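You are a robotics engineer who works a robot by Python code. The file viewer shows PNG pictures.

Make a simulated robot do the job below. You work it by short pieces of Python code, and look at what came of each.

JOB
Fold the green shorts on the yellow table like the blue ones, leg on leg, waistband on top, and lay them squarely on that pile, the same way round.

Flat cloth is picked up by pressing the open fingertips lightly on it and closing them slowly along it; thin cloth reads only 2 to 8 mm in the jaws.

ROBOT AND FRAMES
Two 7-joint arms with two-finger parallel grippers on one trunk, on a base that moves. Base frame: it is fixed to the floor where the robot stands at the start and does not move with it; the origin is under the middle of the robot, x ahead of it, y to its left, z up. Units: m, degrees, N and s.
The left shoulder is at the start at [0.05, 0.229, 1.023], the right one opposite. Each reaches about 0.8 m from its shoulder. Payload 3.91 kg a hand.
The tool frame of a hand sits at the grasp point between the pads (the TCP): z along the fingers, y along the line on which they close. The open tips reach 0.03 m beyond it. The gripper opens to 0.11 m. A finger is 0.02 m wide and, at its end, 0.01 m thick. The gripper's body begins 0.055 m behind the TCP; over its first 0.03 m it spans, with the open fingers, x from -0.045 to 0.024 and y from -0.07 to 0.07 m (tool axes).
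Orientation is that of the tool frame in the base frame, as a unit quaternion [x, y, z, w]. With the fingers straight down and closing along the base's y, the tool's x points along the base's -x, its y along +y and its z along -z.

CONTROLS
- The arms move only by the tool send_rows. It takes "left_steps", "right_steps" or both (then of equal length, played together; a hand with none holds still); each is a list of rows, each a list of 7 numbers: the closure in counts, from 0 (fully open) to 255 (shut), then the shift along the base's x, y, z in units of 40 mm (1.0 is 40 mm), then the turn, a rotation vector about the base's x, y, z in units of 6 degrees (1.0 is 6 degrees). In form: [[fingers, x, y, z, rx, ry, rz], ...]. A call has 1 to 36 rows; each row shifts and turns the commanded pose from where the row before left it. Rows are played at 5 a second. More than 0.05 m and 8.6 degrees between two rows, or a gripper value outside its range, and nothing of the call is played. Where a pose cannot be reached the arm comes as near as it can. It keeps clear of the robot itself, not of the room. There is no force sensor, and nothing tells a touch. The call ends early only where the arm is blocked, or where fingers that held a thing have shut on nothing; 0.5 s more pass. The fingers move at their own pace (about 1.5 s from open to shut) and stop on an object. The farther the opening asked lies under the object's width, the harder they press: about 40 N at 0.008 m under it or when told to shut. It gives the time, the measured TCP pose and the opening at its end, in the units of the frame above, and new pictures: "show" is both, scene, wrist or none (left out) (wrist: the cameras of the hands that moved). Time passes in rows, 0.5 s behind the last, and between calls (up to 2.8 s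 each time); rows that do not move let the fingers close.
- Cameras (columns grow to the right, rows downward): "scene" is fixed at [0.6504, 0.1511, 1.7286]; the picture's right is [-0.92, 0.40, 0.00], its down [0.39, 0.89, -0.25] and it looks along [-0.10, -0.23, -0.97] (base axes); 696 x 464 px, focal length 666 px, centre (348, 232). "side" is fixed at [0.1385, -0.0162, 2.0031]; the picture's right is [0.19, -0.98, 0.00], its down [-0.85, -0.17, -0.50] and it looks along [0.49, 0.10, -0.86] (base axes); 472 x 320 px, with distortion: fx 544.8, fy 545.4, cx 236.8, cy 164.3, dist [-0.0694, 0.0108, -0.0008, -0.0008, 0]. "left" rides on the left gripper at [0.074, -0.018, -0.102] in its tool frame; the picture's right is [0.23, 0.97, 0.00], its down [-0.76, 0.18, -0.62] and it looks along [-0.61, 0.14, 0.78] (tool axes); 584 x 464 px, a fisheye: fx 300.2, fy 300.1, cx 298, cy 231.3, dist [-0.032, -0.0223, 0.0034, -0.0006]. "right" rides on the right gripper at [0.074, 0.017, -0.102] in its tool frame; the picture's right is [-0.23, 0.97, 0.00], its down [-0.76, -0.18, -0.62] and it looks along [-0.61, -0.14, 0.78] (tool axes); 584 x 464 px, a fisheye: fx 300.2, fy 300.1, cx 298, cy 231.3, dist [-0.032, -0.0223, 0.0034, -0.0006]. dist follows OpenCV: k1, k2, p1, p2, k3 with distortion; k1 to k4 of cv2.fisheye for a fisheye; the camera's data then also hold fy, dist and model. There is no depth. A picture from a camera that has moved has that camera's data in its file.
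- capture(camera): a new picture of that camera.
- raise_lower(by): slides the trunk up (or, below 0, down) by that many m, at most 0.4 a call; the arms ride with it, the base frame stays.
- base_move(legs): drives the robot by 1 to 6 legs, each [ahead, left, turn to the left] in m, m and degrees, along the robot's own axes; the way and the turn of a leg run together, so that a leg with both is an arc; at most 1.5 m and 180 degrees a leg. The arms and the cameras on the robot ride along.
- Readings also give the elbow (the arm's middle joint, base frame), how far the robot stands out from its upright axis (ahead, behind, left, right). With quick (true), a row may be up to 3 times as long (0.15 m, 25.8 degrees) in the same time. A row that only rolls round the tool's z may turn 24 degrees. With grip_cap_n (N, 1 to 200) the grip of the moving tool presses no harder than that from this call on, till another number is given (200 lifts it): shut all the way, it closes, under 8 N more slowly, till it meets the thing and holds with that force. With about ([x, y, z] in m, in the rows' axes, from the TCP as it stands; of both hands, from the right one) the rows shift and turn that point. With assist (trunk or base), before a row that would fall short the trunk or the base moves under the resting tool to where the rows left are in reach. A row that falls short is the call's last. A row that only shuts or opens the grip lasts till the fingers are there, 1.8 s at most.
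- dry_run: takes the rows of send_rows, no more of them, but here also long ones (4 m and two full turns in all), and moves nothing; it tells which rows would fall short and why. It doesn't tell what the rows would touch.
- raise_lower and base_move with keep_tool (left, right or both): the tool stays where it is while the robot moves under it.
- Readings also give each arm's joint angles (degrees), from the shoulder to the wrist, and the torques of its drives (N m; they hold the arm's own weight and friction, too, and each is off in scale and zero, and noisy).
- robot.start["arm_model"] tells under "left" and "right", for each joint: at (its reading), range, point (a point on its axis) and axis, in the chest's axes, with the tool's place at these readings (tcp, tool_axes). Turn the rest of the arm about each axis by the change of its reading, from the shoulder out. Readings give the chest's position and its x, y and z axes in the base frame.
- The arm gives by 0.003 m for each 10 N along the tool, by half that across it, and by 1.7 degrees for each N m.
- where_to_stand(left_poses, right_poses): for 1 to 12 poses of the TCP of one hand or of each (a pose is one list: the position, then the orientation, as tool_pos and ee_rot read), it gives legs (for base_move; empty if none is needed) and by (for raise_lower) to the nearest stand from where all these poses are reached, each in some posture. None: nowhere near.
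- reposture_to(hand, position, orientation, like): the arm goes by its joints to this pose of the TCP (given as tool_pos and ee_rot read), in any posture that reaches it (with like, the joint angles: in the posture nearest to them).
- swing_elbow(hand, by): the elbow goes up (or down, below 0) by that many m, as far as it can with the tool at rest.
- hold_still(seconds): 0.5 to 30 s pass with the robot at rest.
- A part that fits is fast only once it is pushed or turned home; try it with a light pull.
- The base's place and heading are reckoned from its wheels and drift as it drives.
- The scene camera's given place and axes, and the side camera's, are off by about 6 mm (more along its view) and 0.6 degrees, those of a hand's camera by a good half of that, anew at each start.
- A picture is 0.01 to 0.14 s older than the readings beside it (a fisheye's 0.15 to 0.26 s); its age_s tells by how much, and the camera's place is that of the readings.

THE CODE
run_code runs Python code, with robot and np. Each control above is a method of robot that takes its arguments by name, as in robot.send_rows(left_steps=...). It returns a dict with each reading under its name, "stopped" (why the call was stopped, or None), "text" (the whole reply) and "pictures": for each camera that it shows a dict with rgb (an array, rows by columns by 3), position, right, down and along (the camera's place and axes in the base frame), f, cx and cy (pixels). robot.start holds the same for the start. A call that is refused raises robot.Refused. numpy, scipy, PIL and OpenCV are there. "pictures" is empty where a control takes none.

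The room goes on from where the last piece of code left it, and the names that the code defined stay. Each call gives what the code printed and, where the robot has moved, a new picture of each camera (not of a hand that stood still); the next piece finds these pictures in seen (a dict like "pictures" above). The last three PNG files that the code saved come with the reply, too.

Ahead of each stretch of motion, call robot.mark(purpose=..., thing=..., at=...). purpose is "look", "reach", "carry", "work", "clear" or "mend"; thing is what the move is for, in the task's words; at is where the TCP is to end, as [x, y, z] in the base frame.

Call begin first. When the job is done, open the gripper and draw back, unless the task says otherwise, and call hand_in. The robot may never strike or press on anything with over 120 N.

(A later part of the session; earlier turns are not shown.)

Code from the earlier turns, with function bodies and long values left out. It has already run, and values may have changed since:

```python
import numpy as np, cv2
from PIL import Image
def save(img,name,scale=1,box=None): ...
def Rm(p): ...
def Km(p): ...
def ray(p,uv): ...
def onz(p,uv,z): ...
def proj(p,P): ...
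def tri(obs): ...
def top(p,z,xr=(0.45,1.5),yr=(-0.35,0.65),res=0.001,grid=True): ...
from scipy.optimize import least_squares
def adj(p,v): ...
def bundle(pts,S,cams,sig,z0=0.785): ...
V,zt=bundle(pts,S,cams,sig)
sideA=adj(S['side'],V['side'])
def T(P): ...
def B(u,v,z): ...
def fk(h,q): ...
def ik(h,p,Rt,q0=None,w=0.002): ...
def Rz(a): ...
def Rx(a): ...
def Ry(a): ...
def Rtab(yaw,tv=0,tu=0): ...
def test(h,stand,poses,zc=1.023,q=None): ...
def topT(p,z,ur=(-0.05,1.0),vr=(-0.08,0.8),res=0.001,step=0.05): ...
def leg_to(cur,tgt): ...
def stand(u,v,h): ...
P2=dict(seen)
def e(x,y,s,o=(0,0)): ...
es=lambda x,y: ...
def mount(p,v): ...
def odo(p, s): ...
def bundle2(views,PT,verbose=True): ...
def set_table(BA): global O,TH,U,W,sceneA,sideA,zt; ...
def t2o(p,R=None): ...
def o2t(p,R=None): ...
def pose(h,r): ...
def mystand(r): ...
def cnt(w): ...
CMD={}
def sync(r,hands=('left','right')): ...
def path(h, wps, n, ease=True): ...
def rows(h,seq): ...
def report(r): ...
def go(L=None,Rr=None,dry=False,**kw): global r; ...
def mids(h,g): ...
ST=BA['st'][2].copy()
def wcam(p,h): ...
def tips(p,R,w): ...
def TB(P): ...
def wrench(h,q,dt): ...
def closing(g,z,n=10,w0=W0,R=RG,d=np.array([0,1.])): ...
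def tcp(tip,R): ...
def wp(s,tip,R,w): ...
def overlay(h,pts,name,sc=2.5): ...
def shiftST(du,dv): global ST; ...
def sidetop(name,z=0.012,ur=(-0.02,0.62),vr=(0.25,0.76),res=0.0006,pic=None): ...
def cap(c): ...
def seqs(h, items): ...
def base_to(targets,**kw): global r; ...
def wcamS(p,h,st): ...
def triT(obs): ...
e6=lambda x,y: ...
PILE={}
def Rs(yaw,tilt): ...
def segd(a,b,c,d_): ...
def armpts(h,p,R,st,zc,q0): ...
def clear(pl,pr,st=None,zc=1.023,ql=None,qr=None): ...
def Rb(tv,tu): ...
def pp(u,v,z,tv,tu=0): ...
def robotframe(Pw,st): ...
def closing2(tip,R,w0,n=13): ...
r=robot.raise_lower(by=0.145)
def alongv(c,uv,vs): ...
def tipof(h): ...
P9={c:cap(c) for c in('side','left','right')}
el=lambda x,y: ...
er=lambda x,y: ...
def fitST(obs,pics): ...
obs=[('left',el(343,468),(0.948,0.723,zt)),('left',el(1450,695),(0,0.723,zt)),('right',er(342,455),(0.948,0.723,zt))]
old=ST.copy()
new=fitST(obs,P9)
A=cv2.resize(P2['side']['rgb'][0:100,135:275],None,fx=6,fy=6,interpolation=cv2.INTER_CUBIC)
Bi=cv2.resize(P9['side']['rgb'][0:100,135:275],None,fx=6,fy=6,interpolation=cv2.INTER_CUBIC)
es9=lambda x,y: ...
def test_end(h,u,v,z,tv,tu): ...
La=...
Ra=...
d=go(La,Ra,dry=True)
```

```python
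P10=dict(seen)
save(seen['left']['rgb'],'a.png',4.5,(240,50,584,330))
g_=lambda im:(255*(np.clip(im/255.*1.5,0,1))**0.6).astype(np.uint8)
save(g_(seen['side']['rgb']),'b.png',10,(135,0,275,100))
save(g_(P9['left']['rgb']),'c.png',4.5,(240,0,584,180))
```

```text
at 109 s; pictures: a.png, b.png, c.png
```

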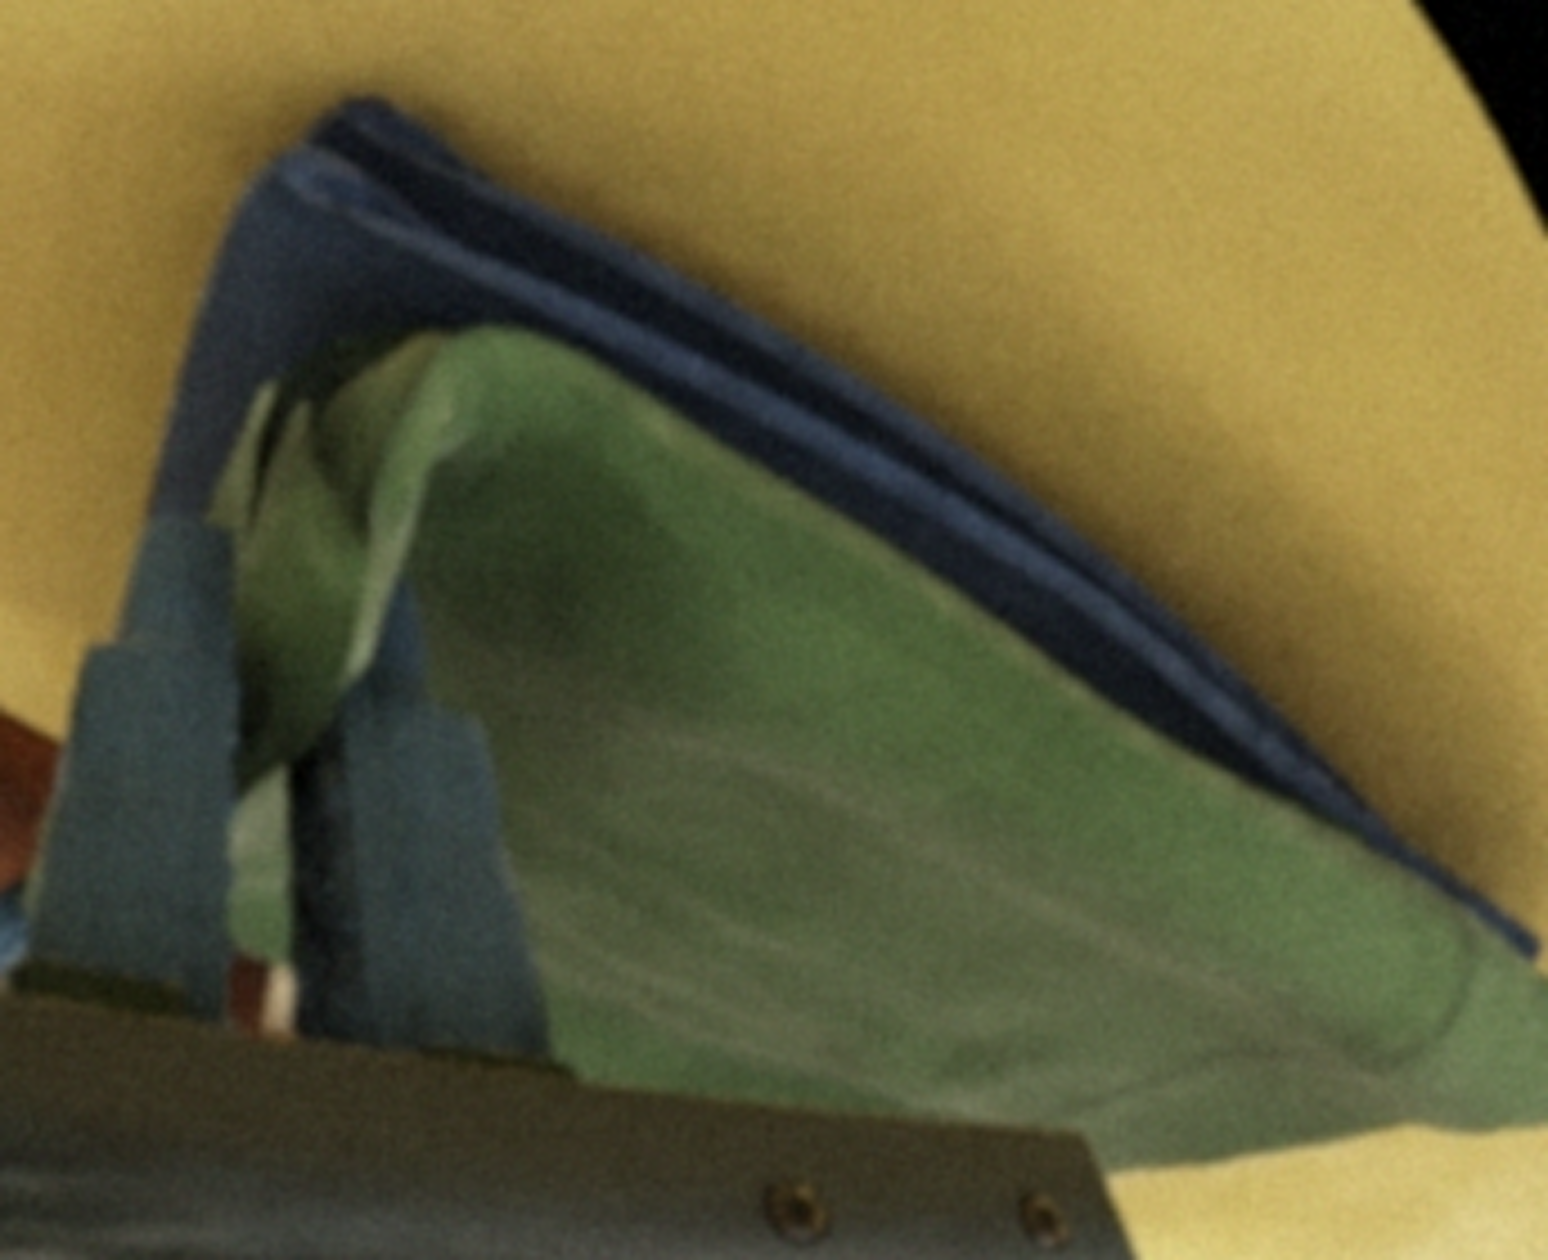

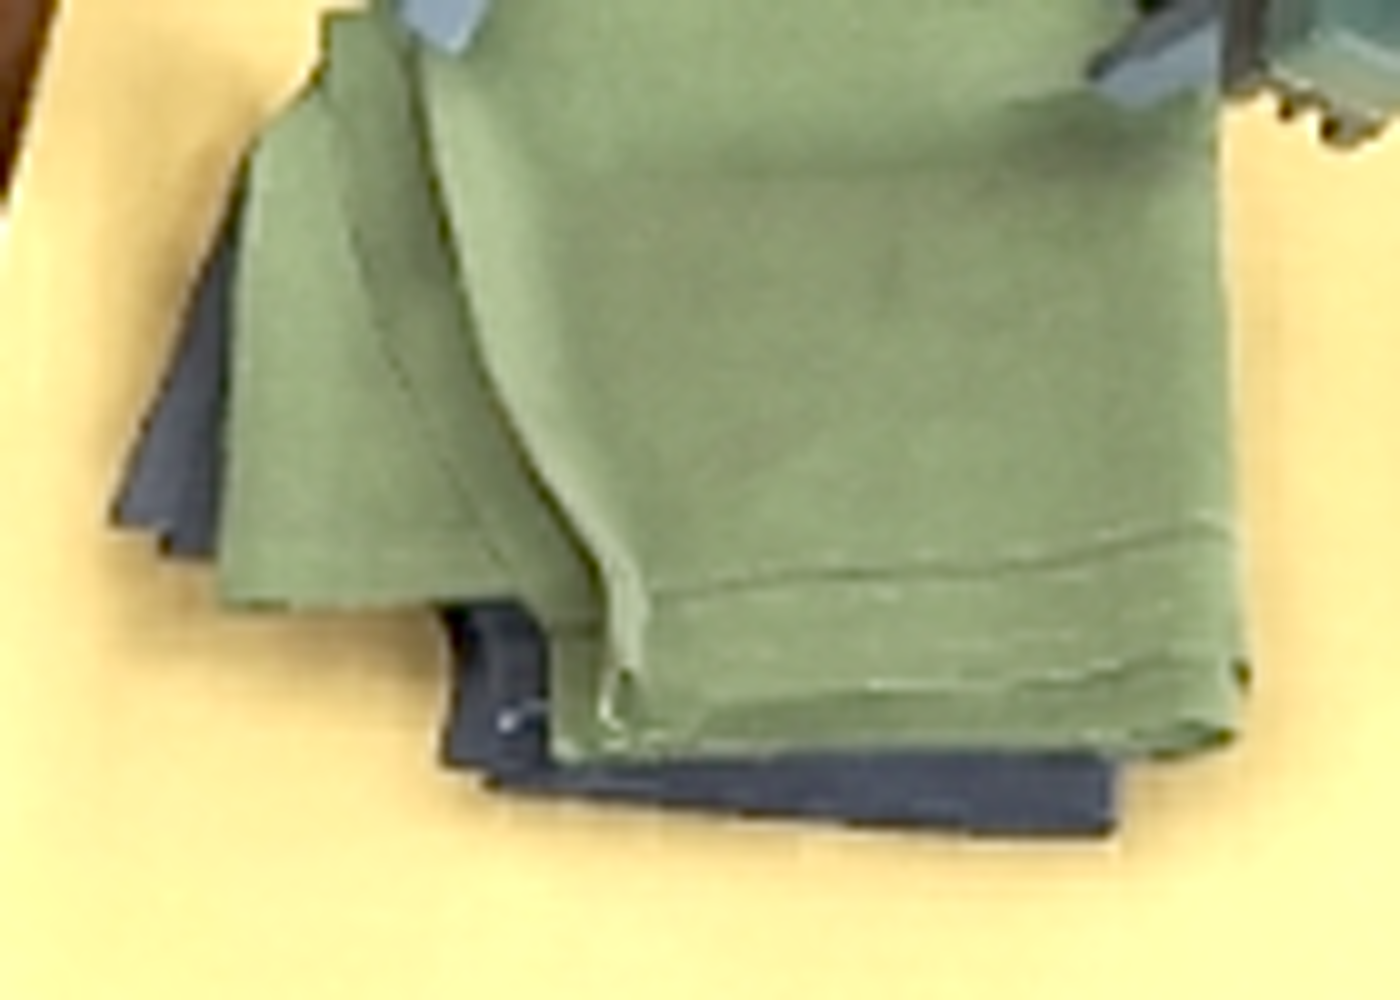

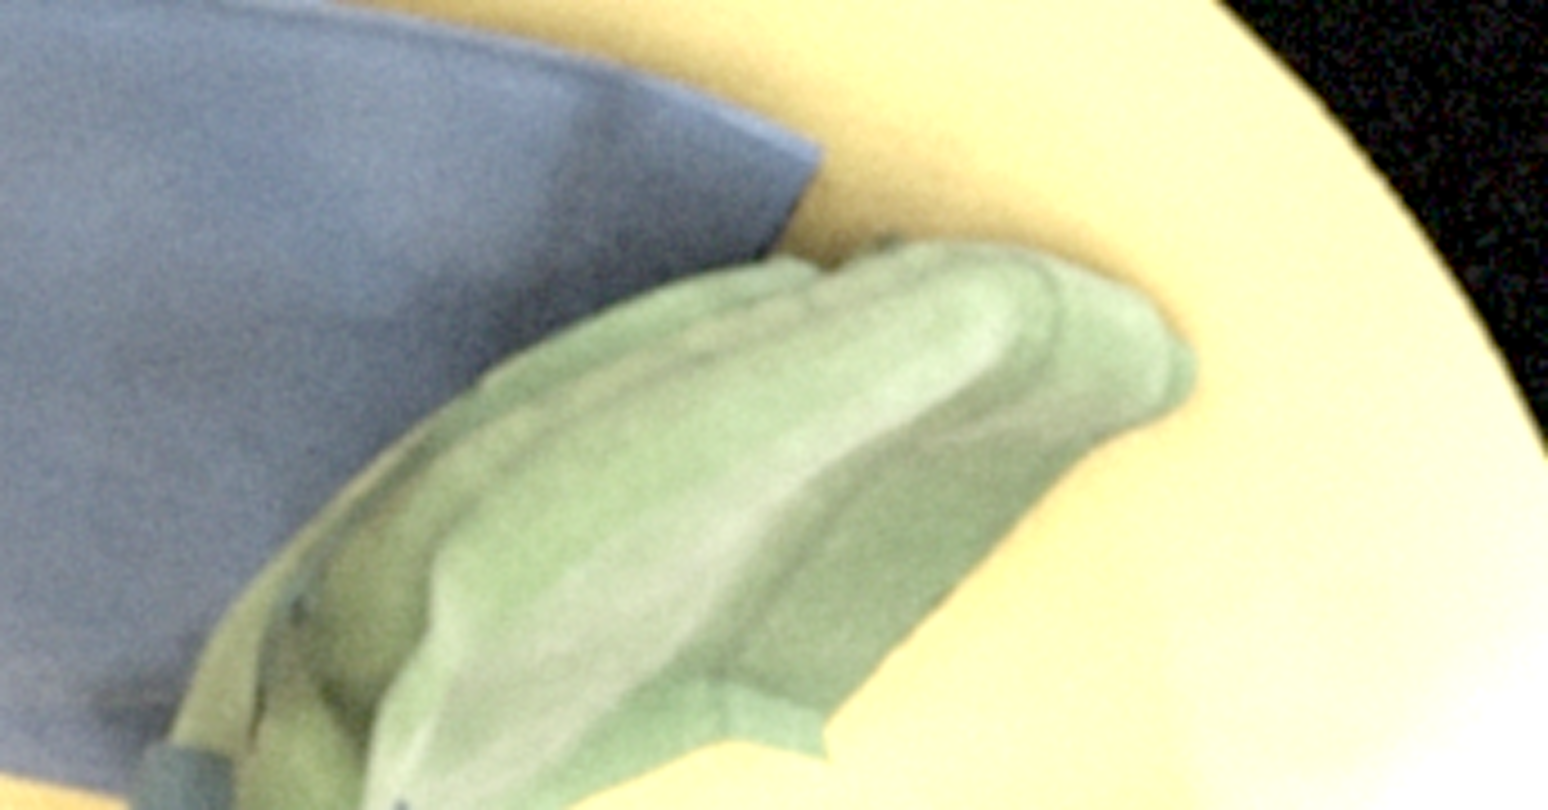

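```python
cl=wcam(P10['left'],'left');el=lambda x,y:e(x,y,4.5,(240,50));es10=lambda x,y:e(x,y,10,(135,0))
print(T(cl['position']))
print('band seam at fold',triT([(cl,el(1472,940)),(sideA,es10(1228,530))]))
print('lower blue NR',triT([(cl,el(1538,948)),(sideA,es10(1113,828))]))
for n,pts_,v in(('top blue',[(290,180),(600,325),(900,478),(1100,600),(1250,735),(1330,795)],0.368),('low blue',[(365,105),(650,270),(950,450),(1150,600),(1350,805),(1538,948)],0.375),('green',[(500,330),(800,500),(1100,700),(1300,808),(1470,905)],0.355)):
    print(n,[alongv(cl,el(*p),(v,))[0] for p in pts_])
A=cv2.resize(g_(P2['side']['rgb'])[40:95,165:270],None,fx=12,fy=12,interpolation=cv2.INTER_CUBIC);Bi=cv2.resize(g_(P10['side']['rgb'])[40:95,165:270],None,fx=12,fy=12,interpolation=cv2.INTER_CUBIC)
Image.fromarray(np.vstack([A,Bi])).save('a.png')
save(g_(P10['right']['rgb']),'b.png',3,(40,0,560,280))
```

```text
[[0.8313 0.2565 0.9295]]
band seam at fold (array([0.6746, 0.3416, 0.8451]), [0.0032, 0.0032])
lower blue NR (array([0.5946, 0.3672, 0.8077]), [0.003, 0.003])
top blue [[0.851, 0.368, 0.834], [0.815, 0.368, 0.832], [0.775, 0.368, 0.828], [0.742, 0.368, 0.825], [0.71, 0.368, 0.826], [0.688, 0.368, 0.824]]
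low blue [[0.85, 0.375, 0.811], [0.811, 0.375, 0.814], [0.765, 0.375, 0.812], [0.727, 0.375, 0.812], [0.673, 0.375, 0.816], [0.585, 0.375, 0.803]]
green [[0.825, 0.355, 0.85], [0.792, 0.355, 0.85], [0.751, 0.355, 0.849], [0.712, 0.355, 0.842], [0.659, 0.355, 0.831]]
at 109 s; pictures: a.png, b.png
```

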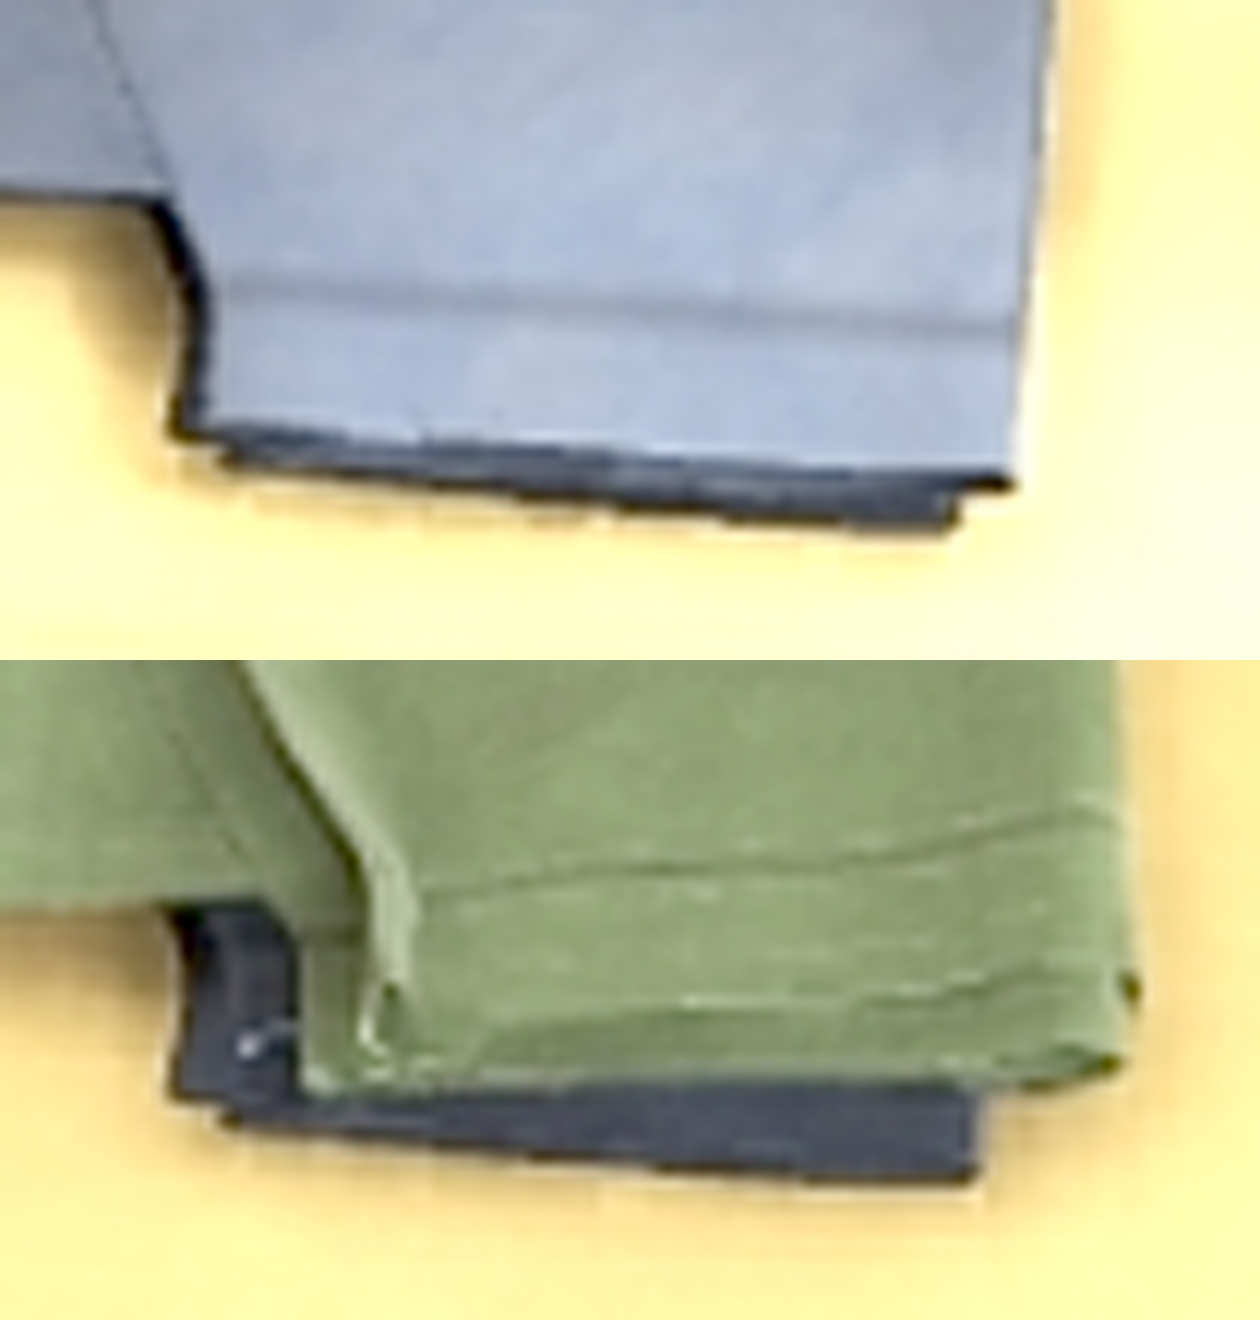

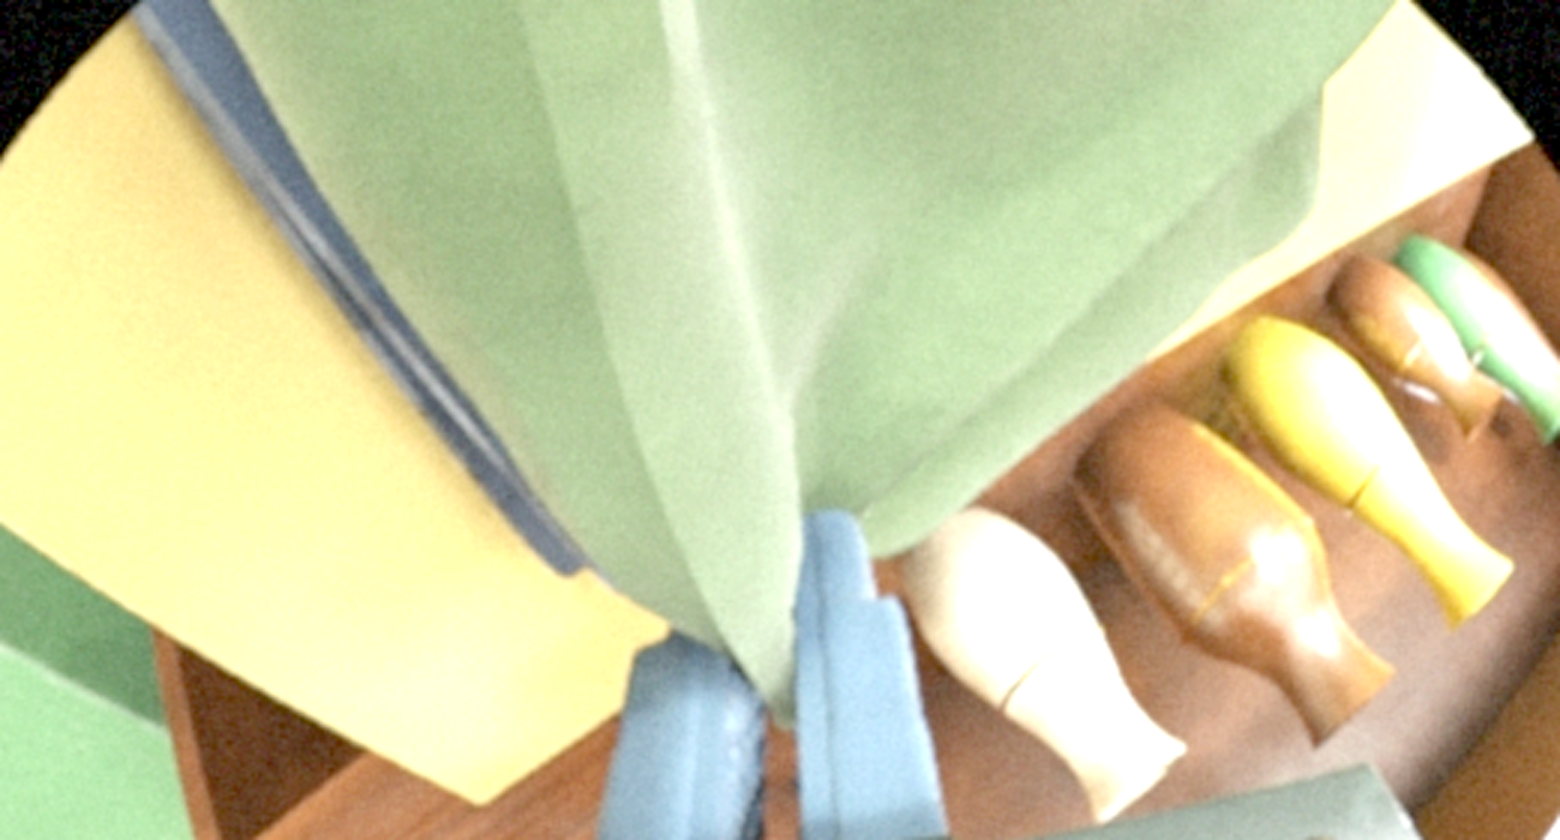

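```python
La=path('left',[wp(0.2,(0.795,0.396,0.915),Rb(37,13),0),wp(0.42,(0.74,0.398,0.958),Rb(35,7),0),wp(0.64,(0.675,0.40,0.995),Rb(34,2),0),wp(0.84,(0.63,0.401,1.04),Rb(33,0),0),wp(1,(0.612,0.401,1.085),Rb(33,0),0)],22)
Ra=path('right',[wp(0.2,(0.797,0.592,0.915),Rb(31,-20),0),wp(0.42,(0.744,0.594,0.958),Rb(32,-12),0),wp(0.64,(0.68,0.596,0.995),Rb(33,-5),0),wp(0.84,(0.635,0.597,1.04),Rb(33,-2),0),wp(1,(0.617,0.597,1.085),Rb(33,-2),0)],22)
d=go(La,Ra,dry=True)
for i in(10,16,21):clear(La[i],Ra[i],zc=r['chest position'][2],ql=[115,-9,-120,82,86,-53,82],qr=[102,15,-118,56,-94,57,-121])
if 'every row' in d['text']:
    robot.mark(purpose='mend',thing='green shorts',at=t2o(Ra[-1][0]).tolist())
    go(La,Ra)
```

```text
left_steps max step 0.019 m 1.6 deg
right_steps max step 0.020 m 2.0 deg
every row is in reach
gap 0.045 body fore err 0.000 0.000 elbow 78 63
gap 0.024 body fore err 0.000 0.000 elbow 85 47
gap 0.007 body fore err 0.000 0.000 elbow 85 36
t 117.4 stopped None {"left joints allow a turn about the tool's z of": [200.0, -90.0], "right joints allow a turn about the tool's z of": [300.0, -30.0]}
left [0.6112 0.385  1.1097] dev mm [-0.8  0.3 -0.5] deg 0.4 w 0.0082 elb [0.34 0.16 1.22] 
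   q [101.5, 6.9, -83.1, 85.5, 70.3, -86.2, 67.6] tq [17.08, 1.78, 5.03, -0.78, -0.67, 0.1, 0.1]
right [0.618  0.5809 1.1105] dev mm [0.1 0.2 0.4] deg 0.3 w 0.0071 elb [0.81 0.24 1.24] 
   q [108.0, 3.9, -110.1, 37.3, -86.0, 68.0, -133.4] tq [20.77, 1.07, 3.27, -2.34, -0.45, -0.75, 0.09]
stand [  0.654  -0.144 101.106] chest z 1.1538
at 118 s; pictures: scene, right, left, side
```

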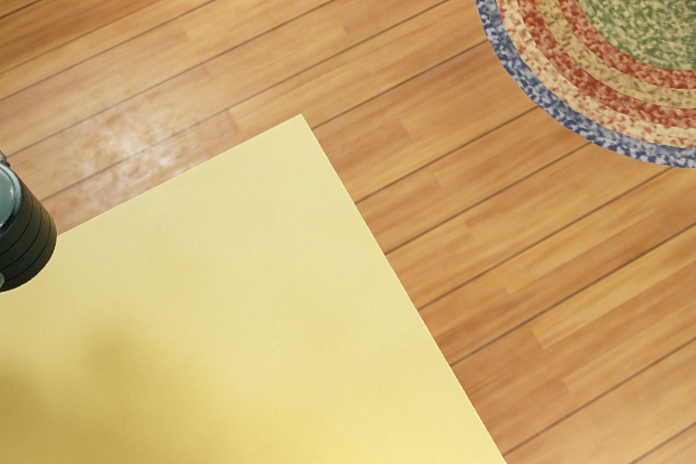

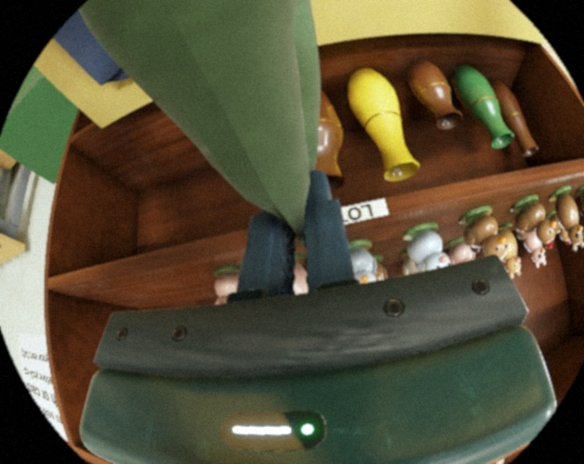

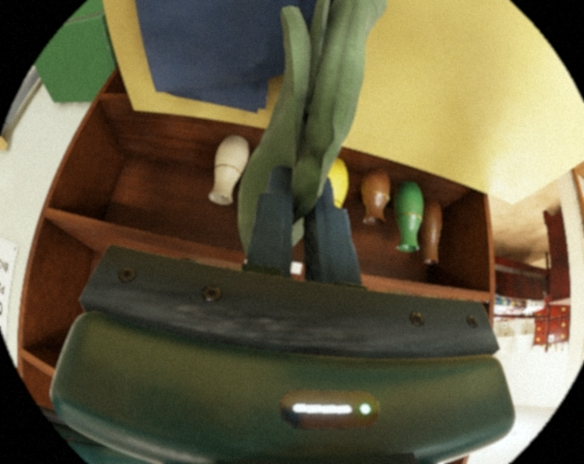

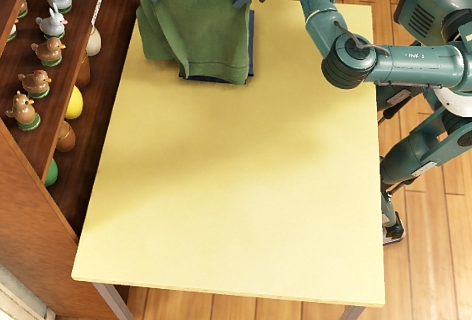

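```python
P11=dict(seen)
A=cv2.resize(g_(P2['side']['rgb'])[30:95,135:270],None,fx=10,fy=10,interpolation=cv2.INTER_CUBIC);Bi=cv2.resize(g_(P11['side']['rgb'])[30:95,135:270],None,fx=10,fy=10,interpolation=cv2.INTER_CUBIC)
Image.fromarray(np.vstack([A,Bi])).save('a.png')
save(g_(P11['left']['rgb']),'b.png',5,(110,0,420,230))
```

```text
at 118 s; pictures: a.png, b.png
```

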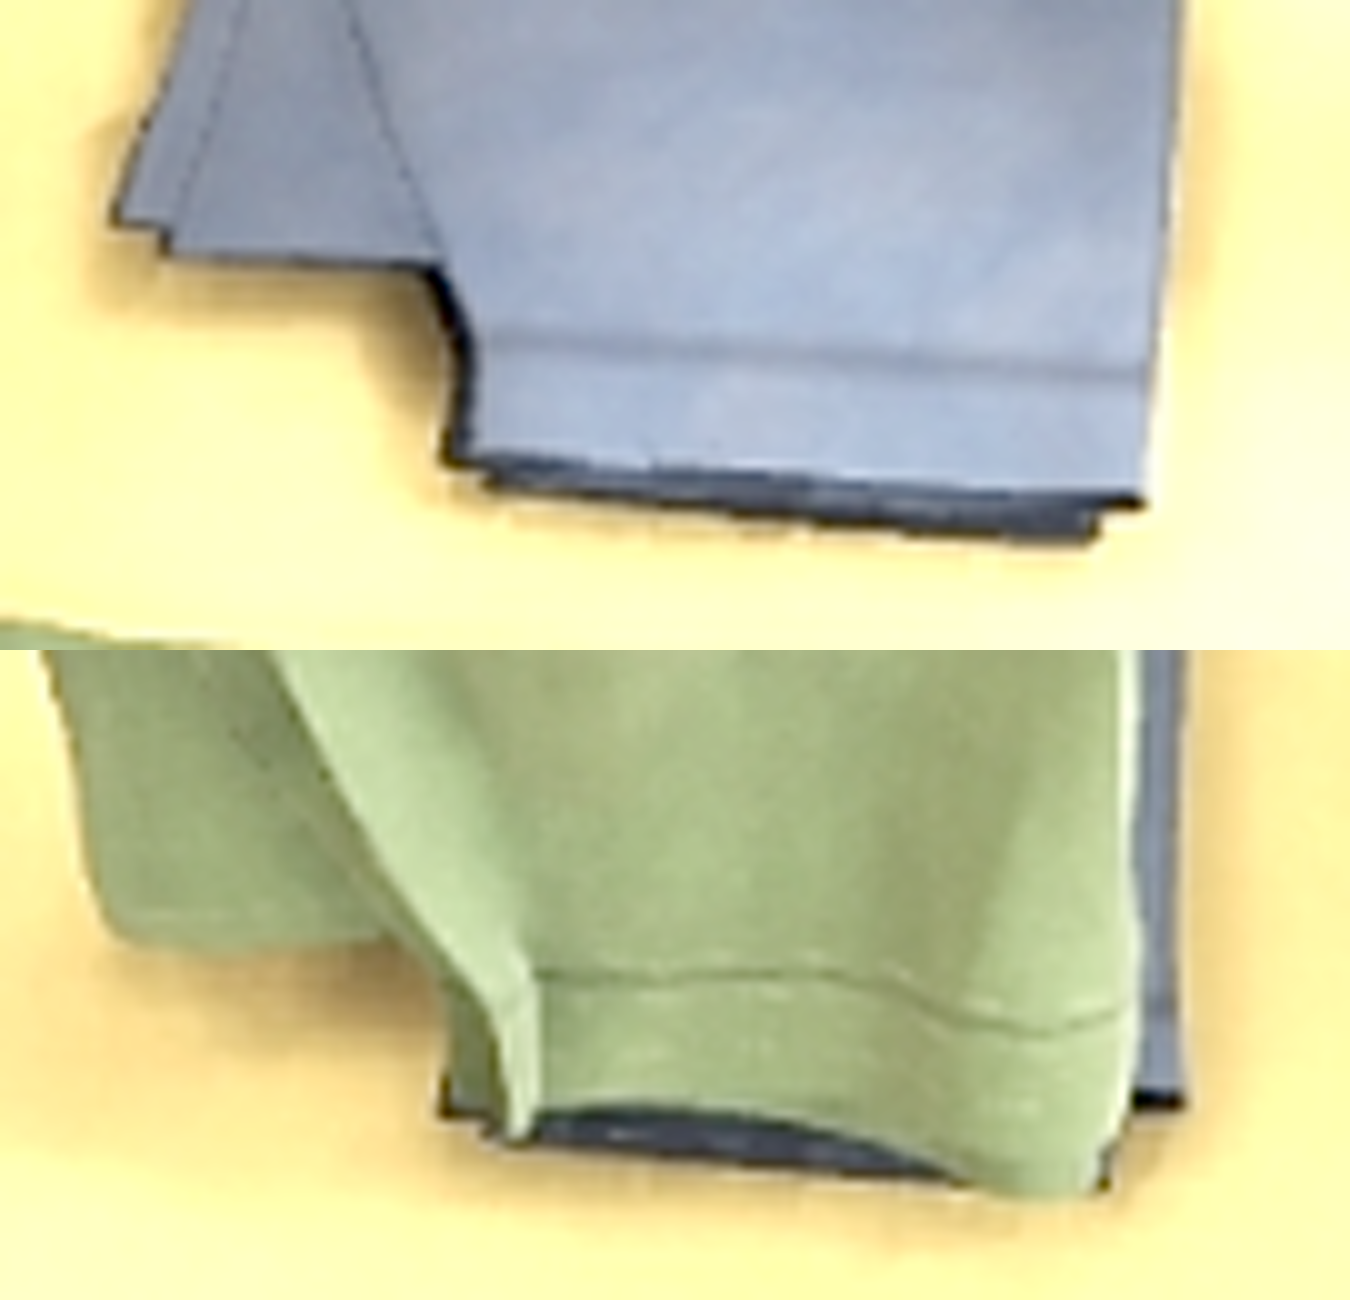

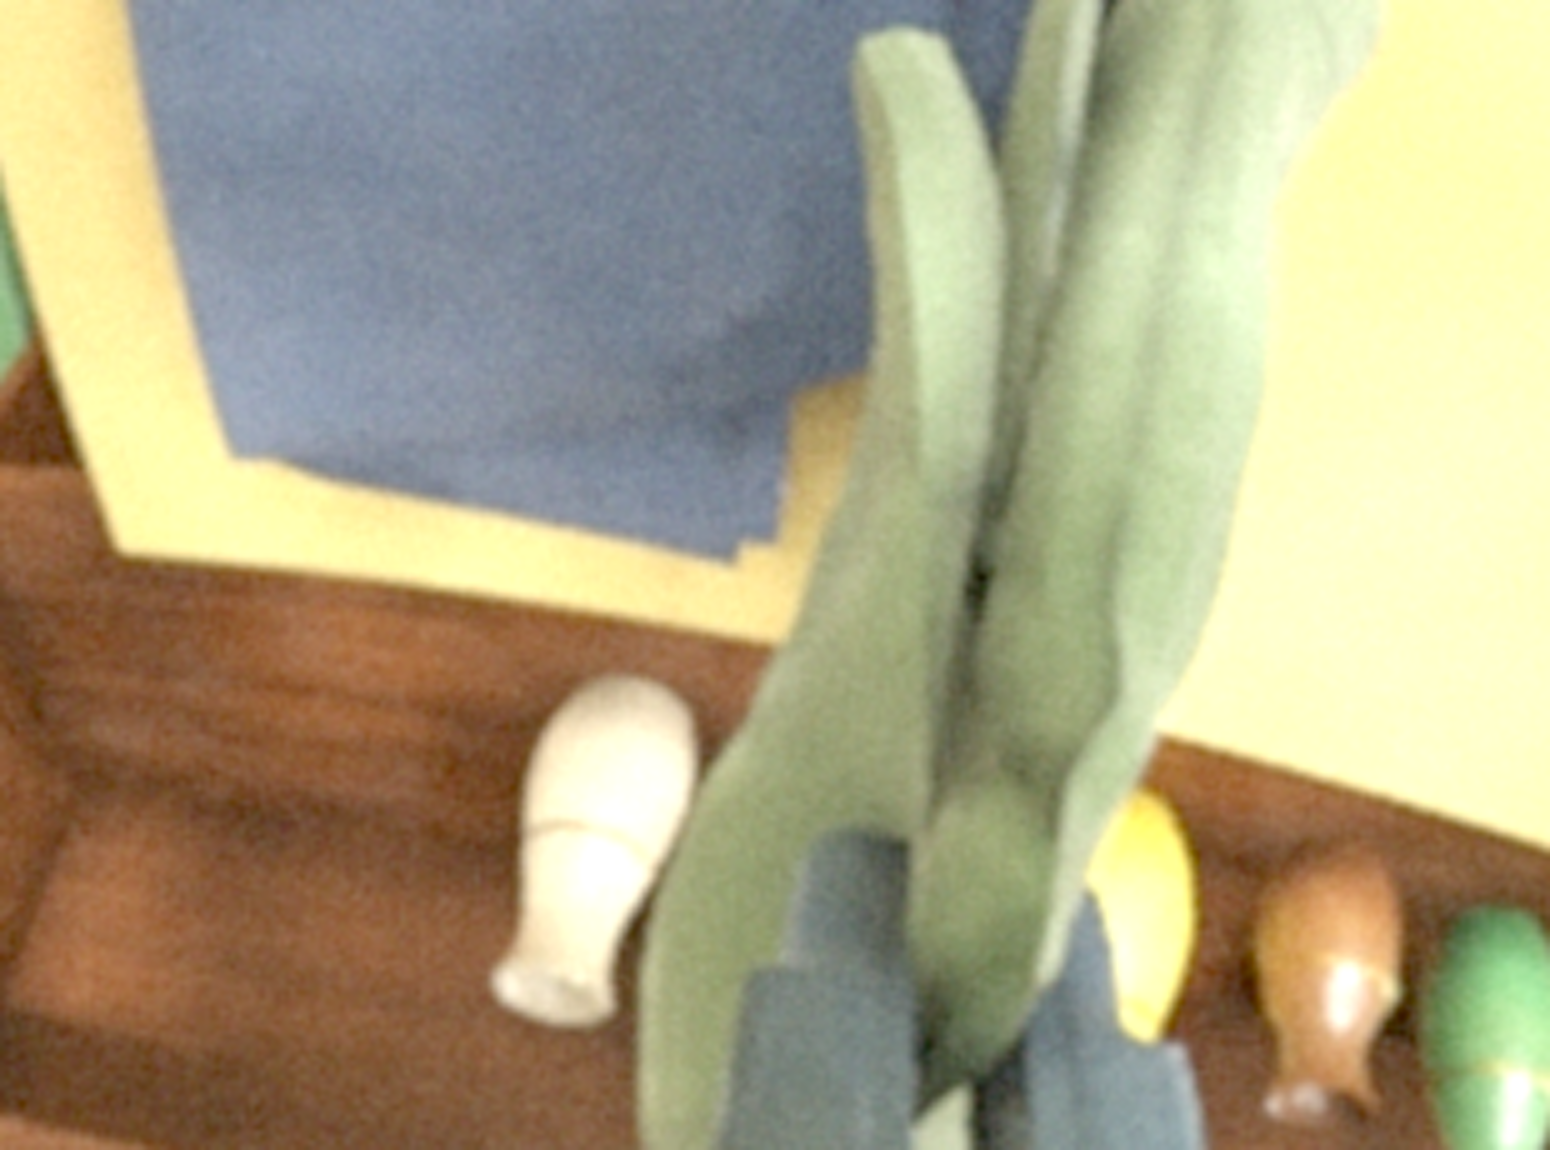

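```python
La=path('left',[wp(0.3,(0.618,0.402,1.045),Rb(33,0),0),wp(0.6,(0.640,0.402,1.012),Rb(33,1),0),wp(1,(0.692,0.401,0.980),Rb(34,4),0)],12)
Ra=path('right',[wp(0.3,(0.623,0.598,1.045),Rb(33,-2),0),wp(0.6,(0.645,0.598,1.012),Rb(33,-3),0),wp(1,(0.699,0.597,0.980),Rb(33,-6),0)],12)
d=go(La,Ra,dry=True)
if 'every row' in d['text']:
    robot.mark(purpose='carry',thing='green shorts',at=t2o(tcp((0.843,0.595,0.868),Rb(30,-20))).tolist())
    go(La,Ra)
    pl=cap('left');ps=cap('side');save(g_(pl['rgb']),'a.png',4,(180,0,560,260));save(g_(ps['rgb']),'b.png',9,(125,0,285,125))
```

```text
left_steps max step 0.014 m 0.8 deg
right_steps max step 0.014 m 0.7 deg
every row is in reach
t 121.9 stopped None {"left joints allow a turn about the tool's z of": [250.0, -120.0], "right joints allow a turn about the tool's z of": [290.0, -40.0]}
left [0.6911 0.3842 1.0046] dev mm [ 0.9  0.  -0.2] deg 0.1 w 0.0082 elb [0.4  0.17 1.16] 
   q [91.3, -3.9, -90.3, 80.5, 59.2, -77.4, 78.2] tq [17.04, 1.27, 5.08, 0.44, -0.56, 0.07, 0.08]
right [0.7016 0.5803 1.005 ] dev mm [-0.  -0.4 -0. ] deg 0.3 w 0.0071 elb [0.91 0.25 1.22] 
   q [103.8, 22.4, -116.4, 60.6, -91.7, 52.9, -123.7] tq [19.49, -0.65, 5.53, -2.37, -0.11, -0.48, 0.0]
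stand [  0.654  -0.144 101.206] chest z 1.1548
at 122 s; pictures: scene, right, left, side, a.png, b.png
```

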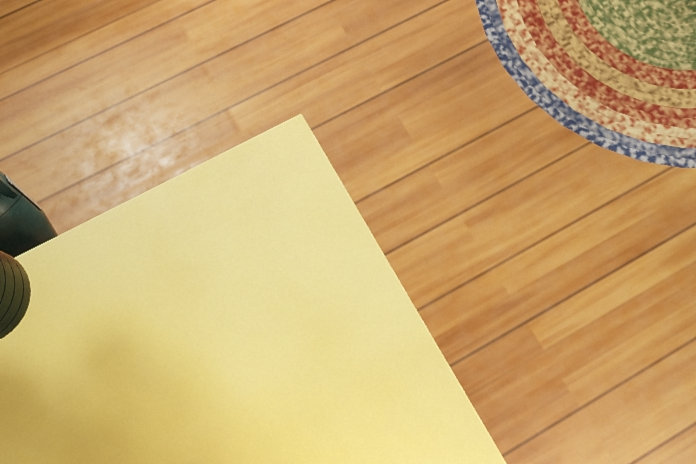

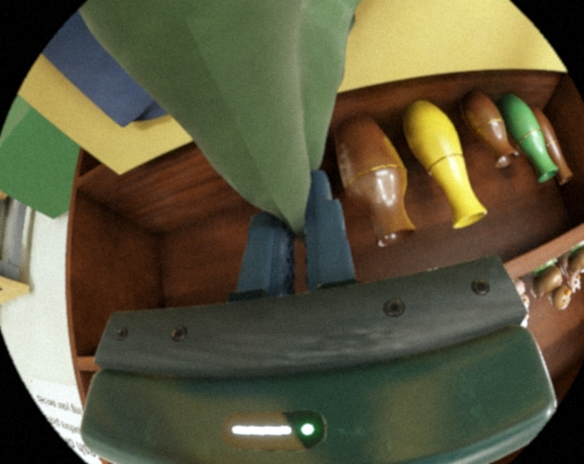

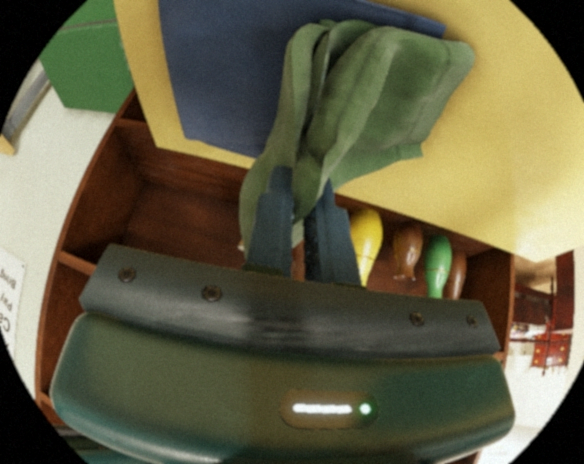

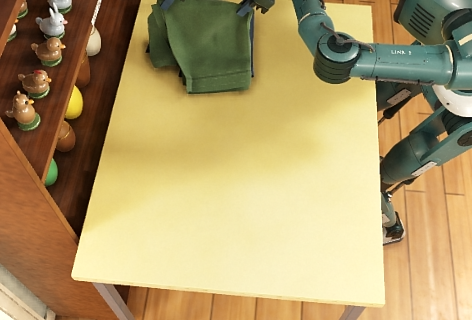

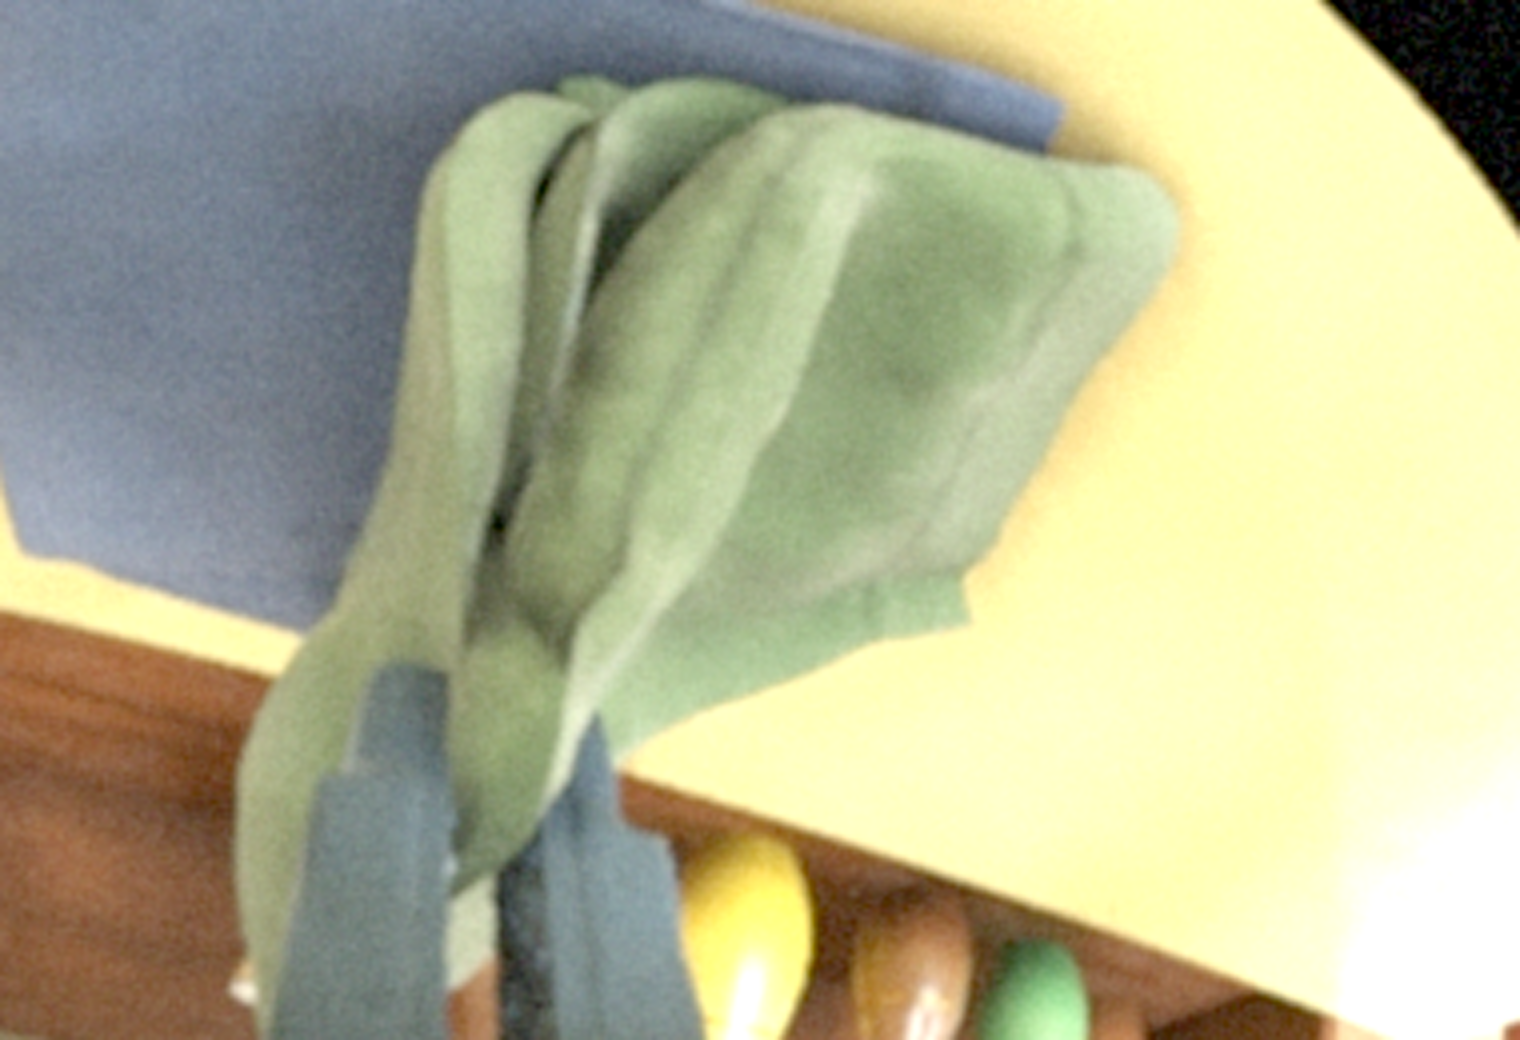

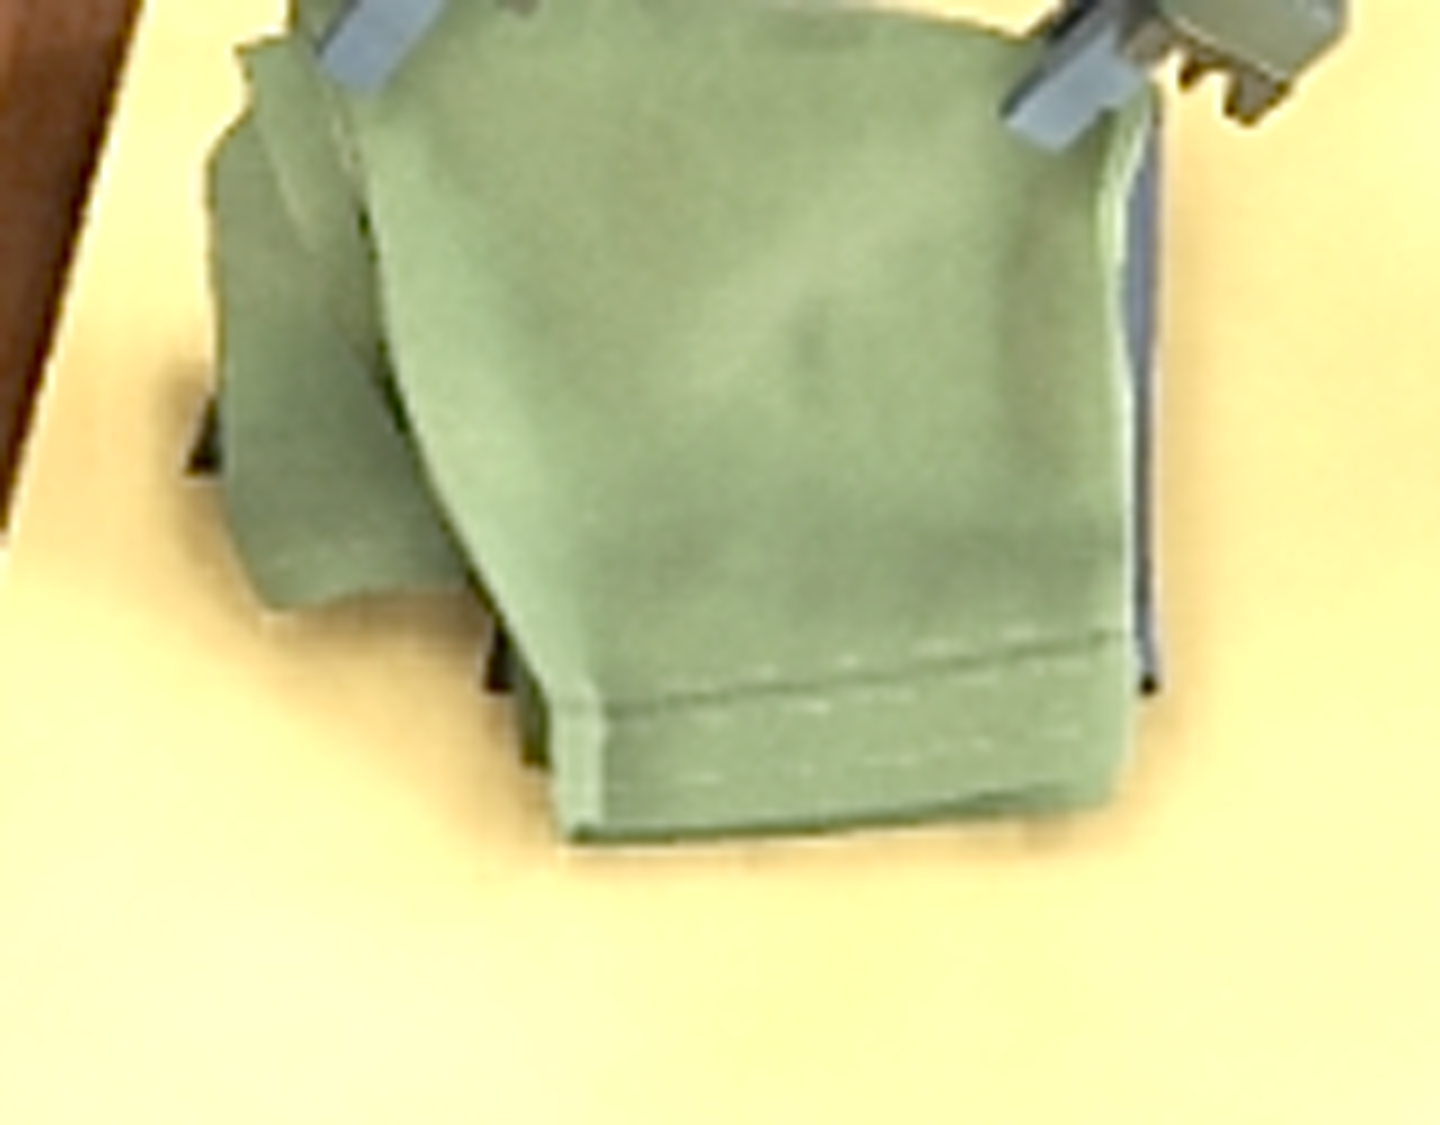

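```python
La=path('left',[wp(0.28,(0.738,0.400,0.975),Rb(35,7),0),wp(0.55,(0.782,0.399,0.945),Rb(36,11),0),wp(0.8,(0.813,0.399,0.905),Rb(37,15),0),wp(1,(0.828,0.399,0.870),Rb(38,17),0)],14)
Ra=path('right',[wp(0.28,(0.756,0.596,0.98),Rb(32,-10),0),wp(0.55,(0.801,0.595,0.948),Rb(32,-15),0),wp(0.8,(0.832,0.595,0.905),Rb(31,-20),0),wp(1,(0.845,0.595,0.869),Rb(30,-23),0)],14)
d=go(La,Ra,dry=True)
if 'every row' in d['text']:
    go(La,Ra)
    pl=cap('left');ps=cap('side');save(g_(pl['rgb']),'a.png',4.5,(240,50,584,330));sidetop('b.png',0.04,(0.45,0.95),(0.25,0.76),0.0005,dict(ps,rgb=g_(ps['rgb'])))
```

```text
left_steps max step 0.018 m 1.4 deg
right_steps max step 0.020 m 1.7 deg
every row is in reach
t 125.6 stopped None {"left joints allow a turn about the tool's z of": [260.0, -80.0], "right joints allow a turn about the tool's z of": [350.0, -20.0]}
left [0.8209 0.3813 0.8922] dev mm [-0.2  0.8 -0.4] deg 0.2 w 0.0082 elb [0.5  0.15 1.09] 
   q [76.4, -22.9, -98.5, 58.6, 43.7, -58.3, 91.2] tq [14.65, -1.59, 4.15, 1.69, -0.52, 0.37, 0.18]
right [0.8557 0.5807 0.8931] dev mm [0.6 0.7 0.2] deg 0.1 w 0.0071 elb [1.03 0.22 1.13] 
   q [86.0, 45.5, -105.6, 60.4, -74.8, 36.0, -153.1] tq [16.66, -0.11, 5.89, -0.69, 0.24, -0.75, 0.16]
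stand [  0.654  -0.144 101.106] chest z 1.1537
at 126 s; pictures: scene, right, left, side, a.png, b.png
```

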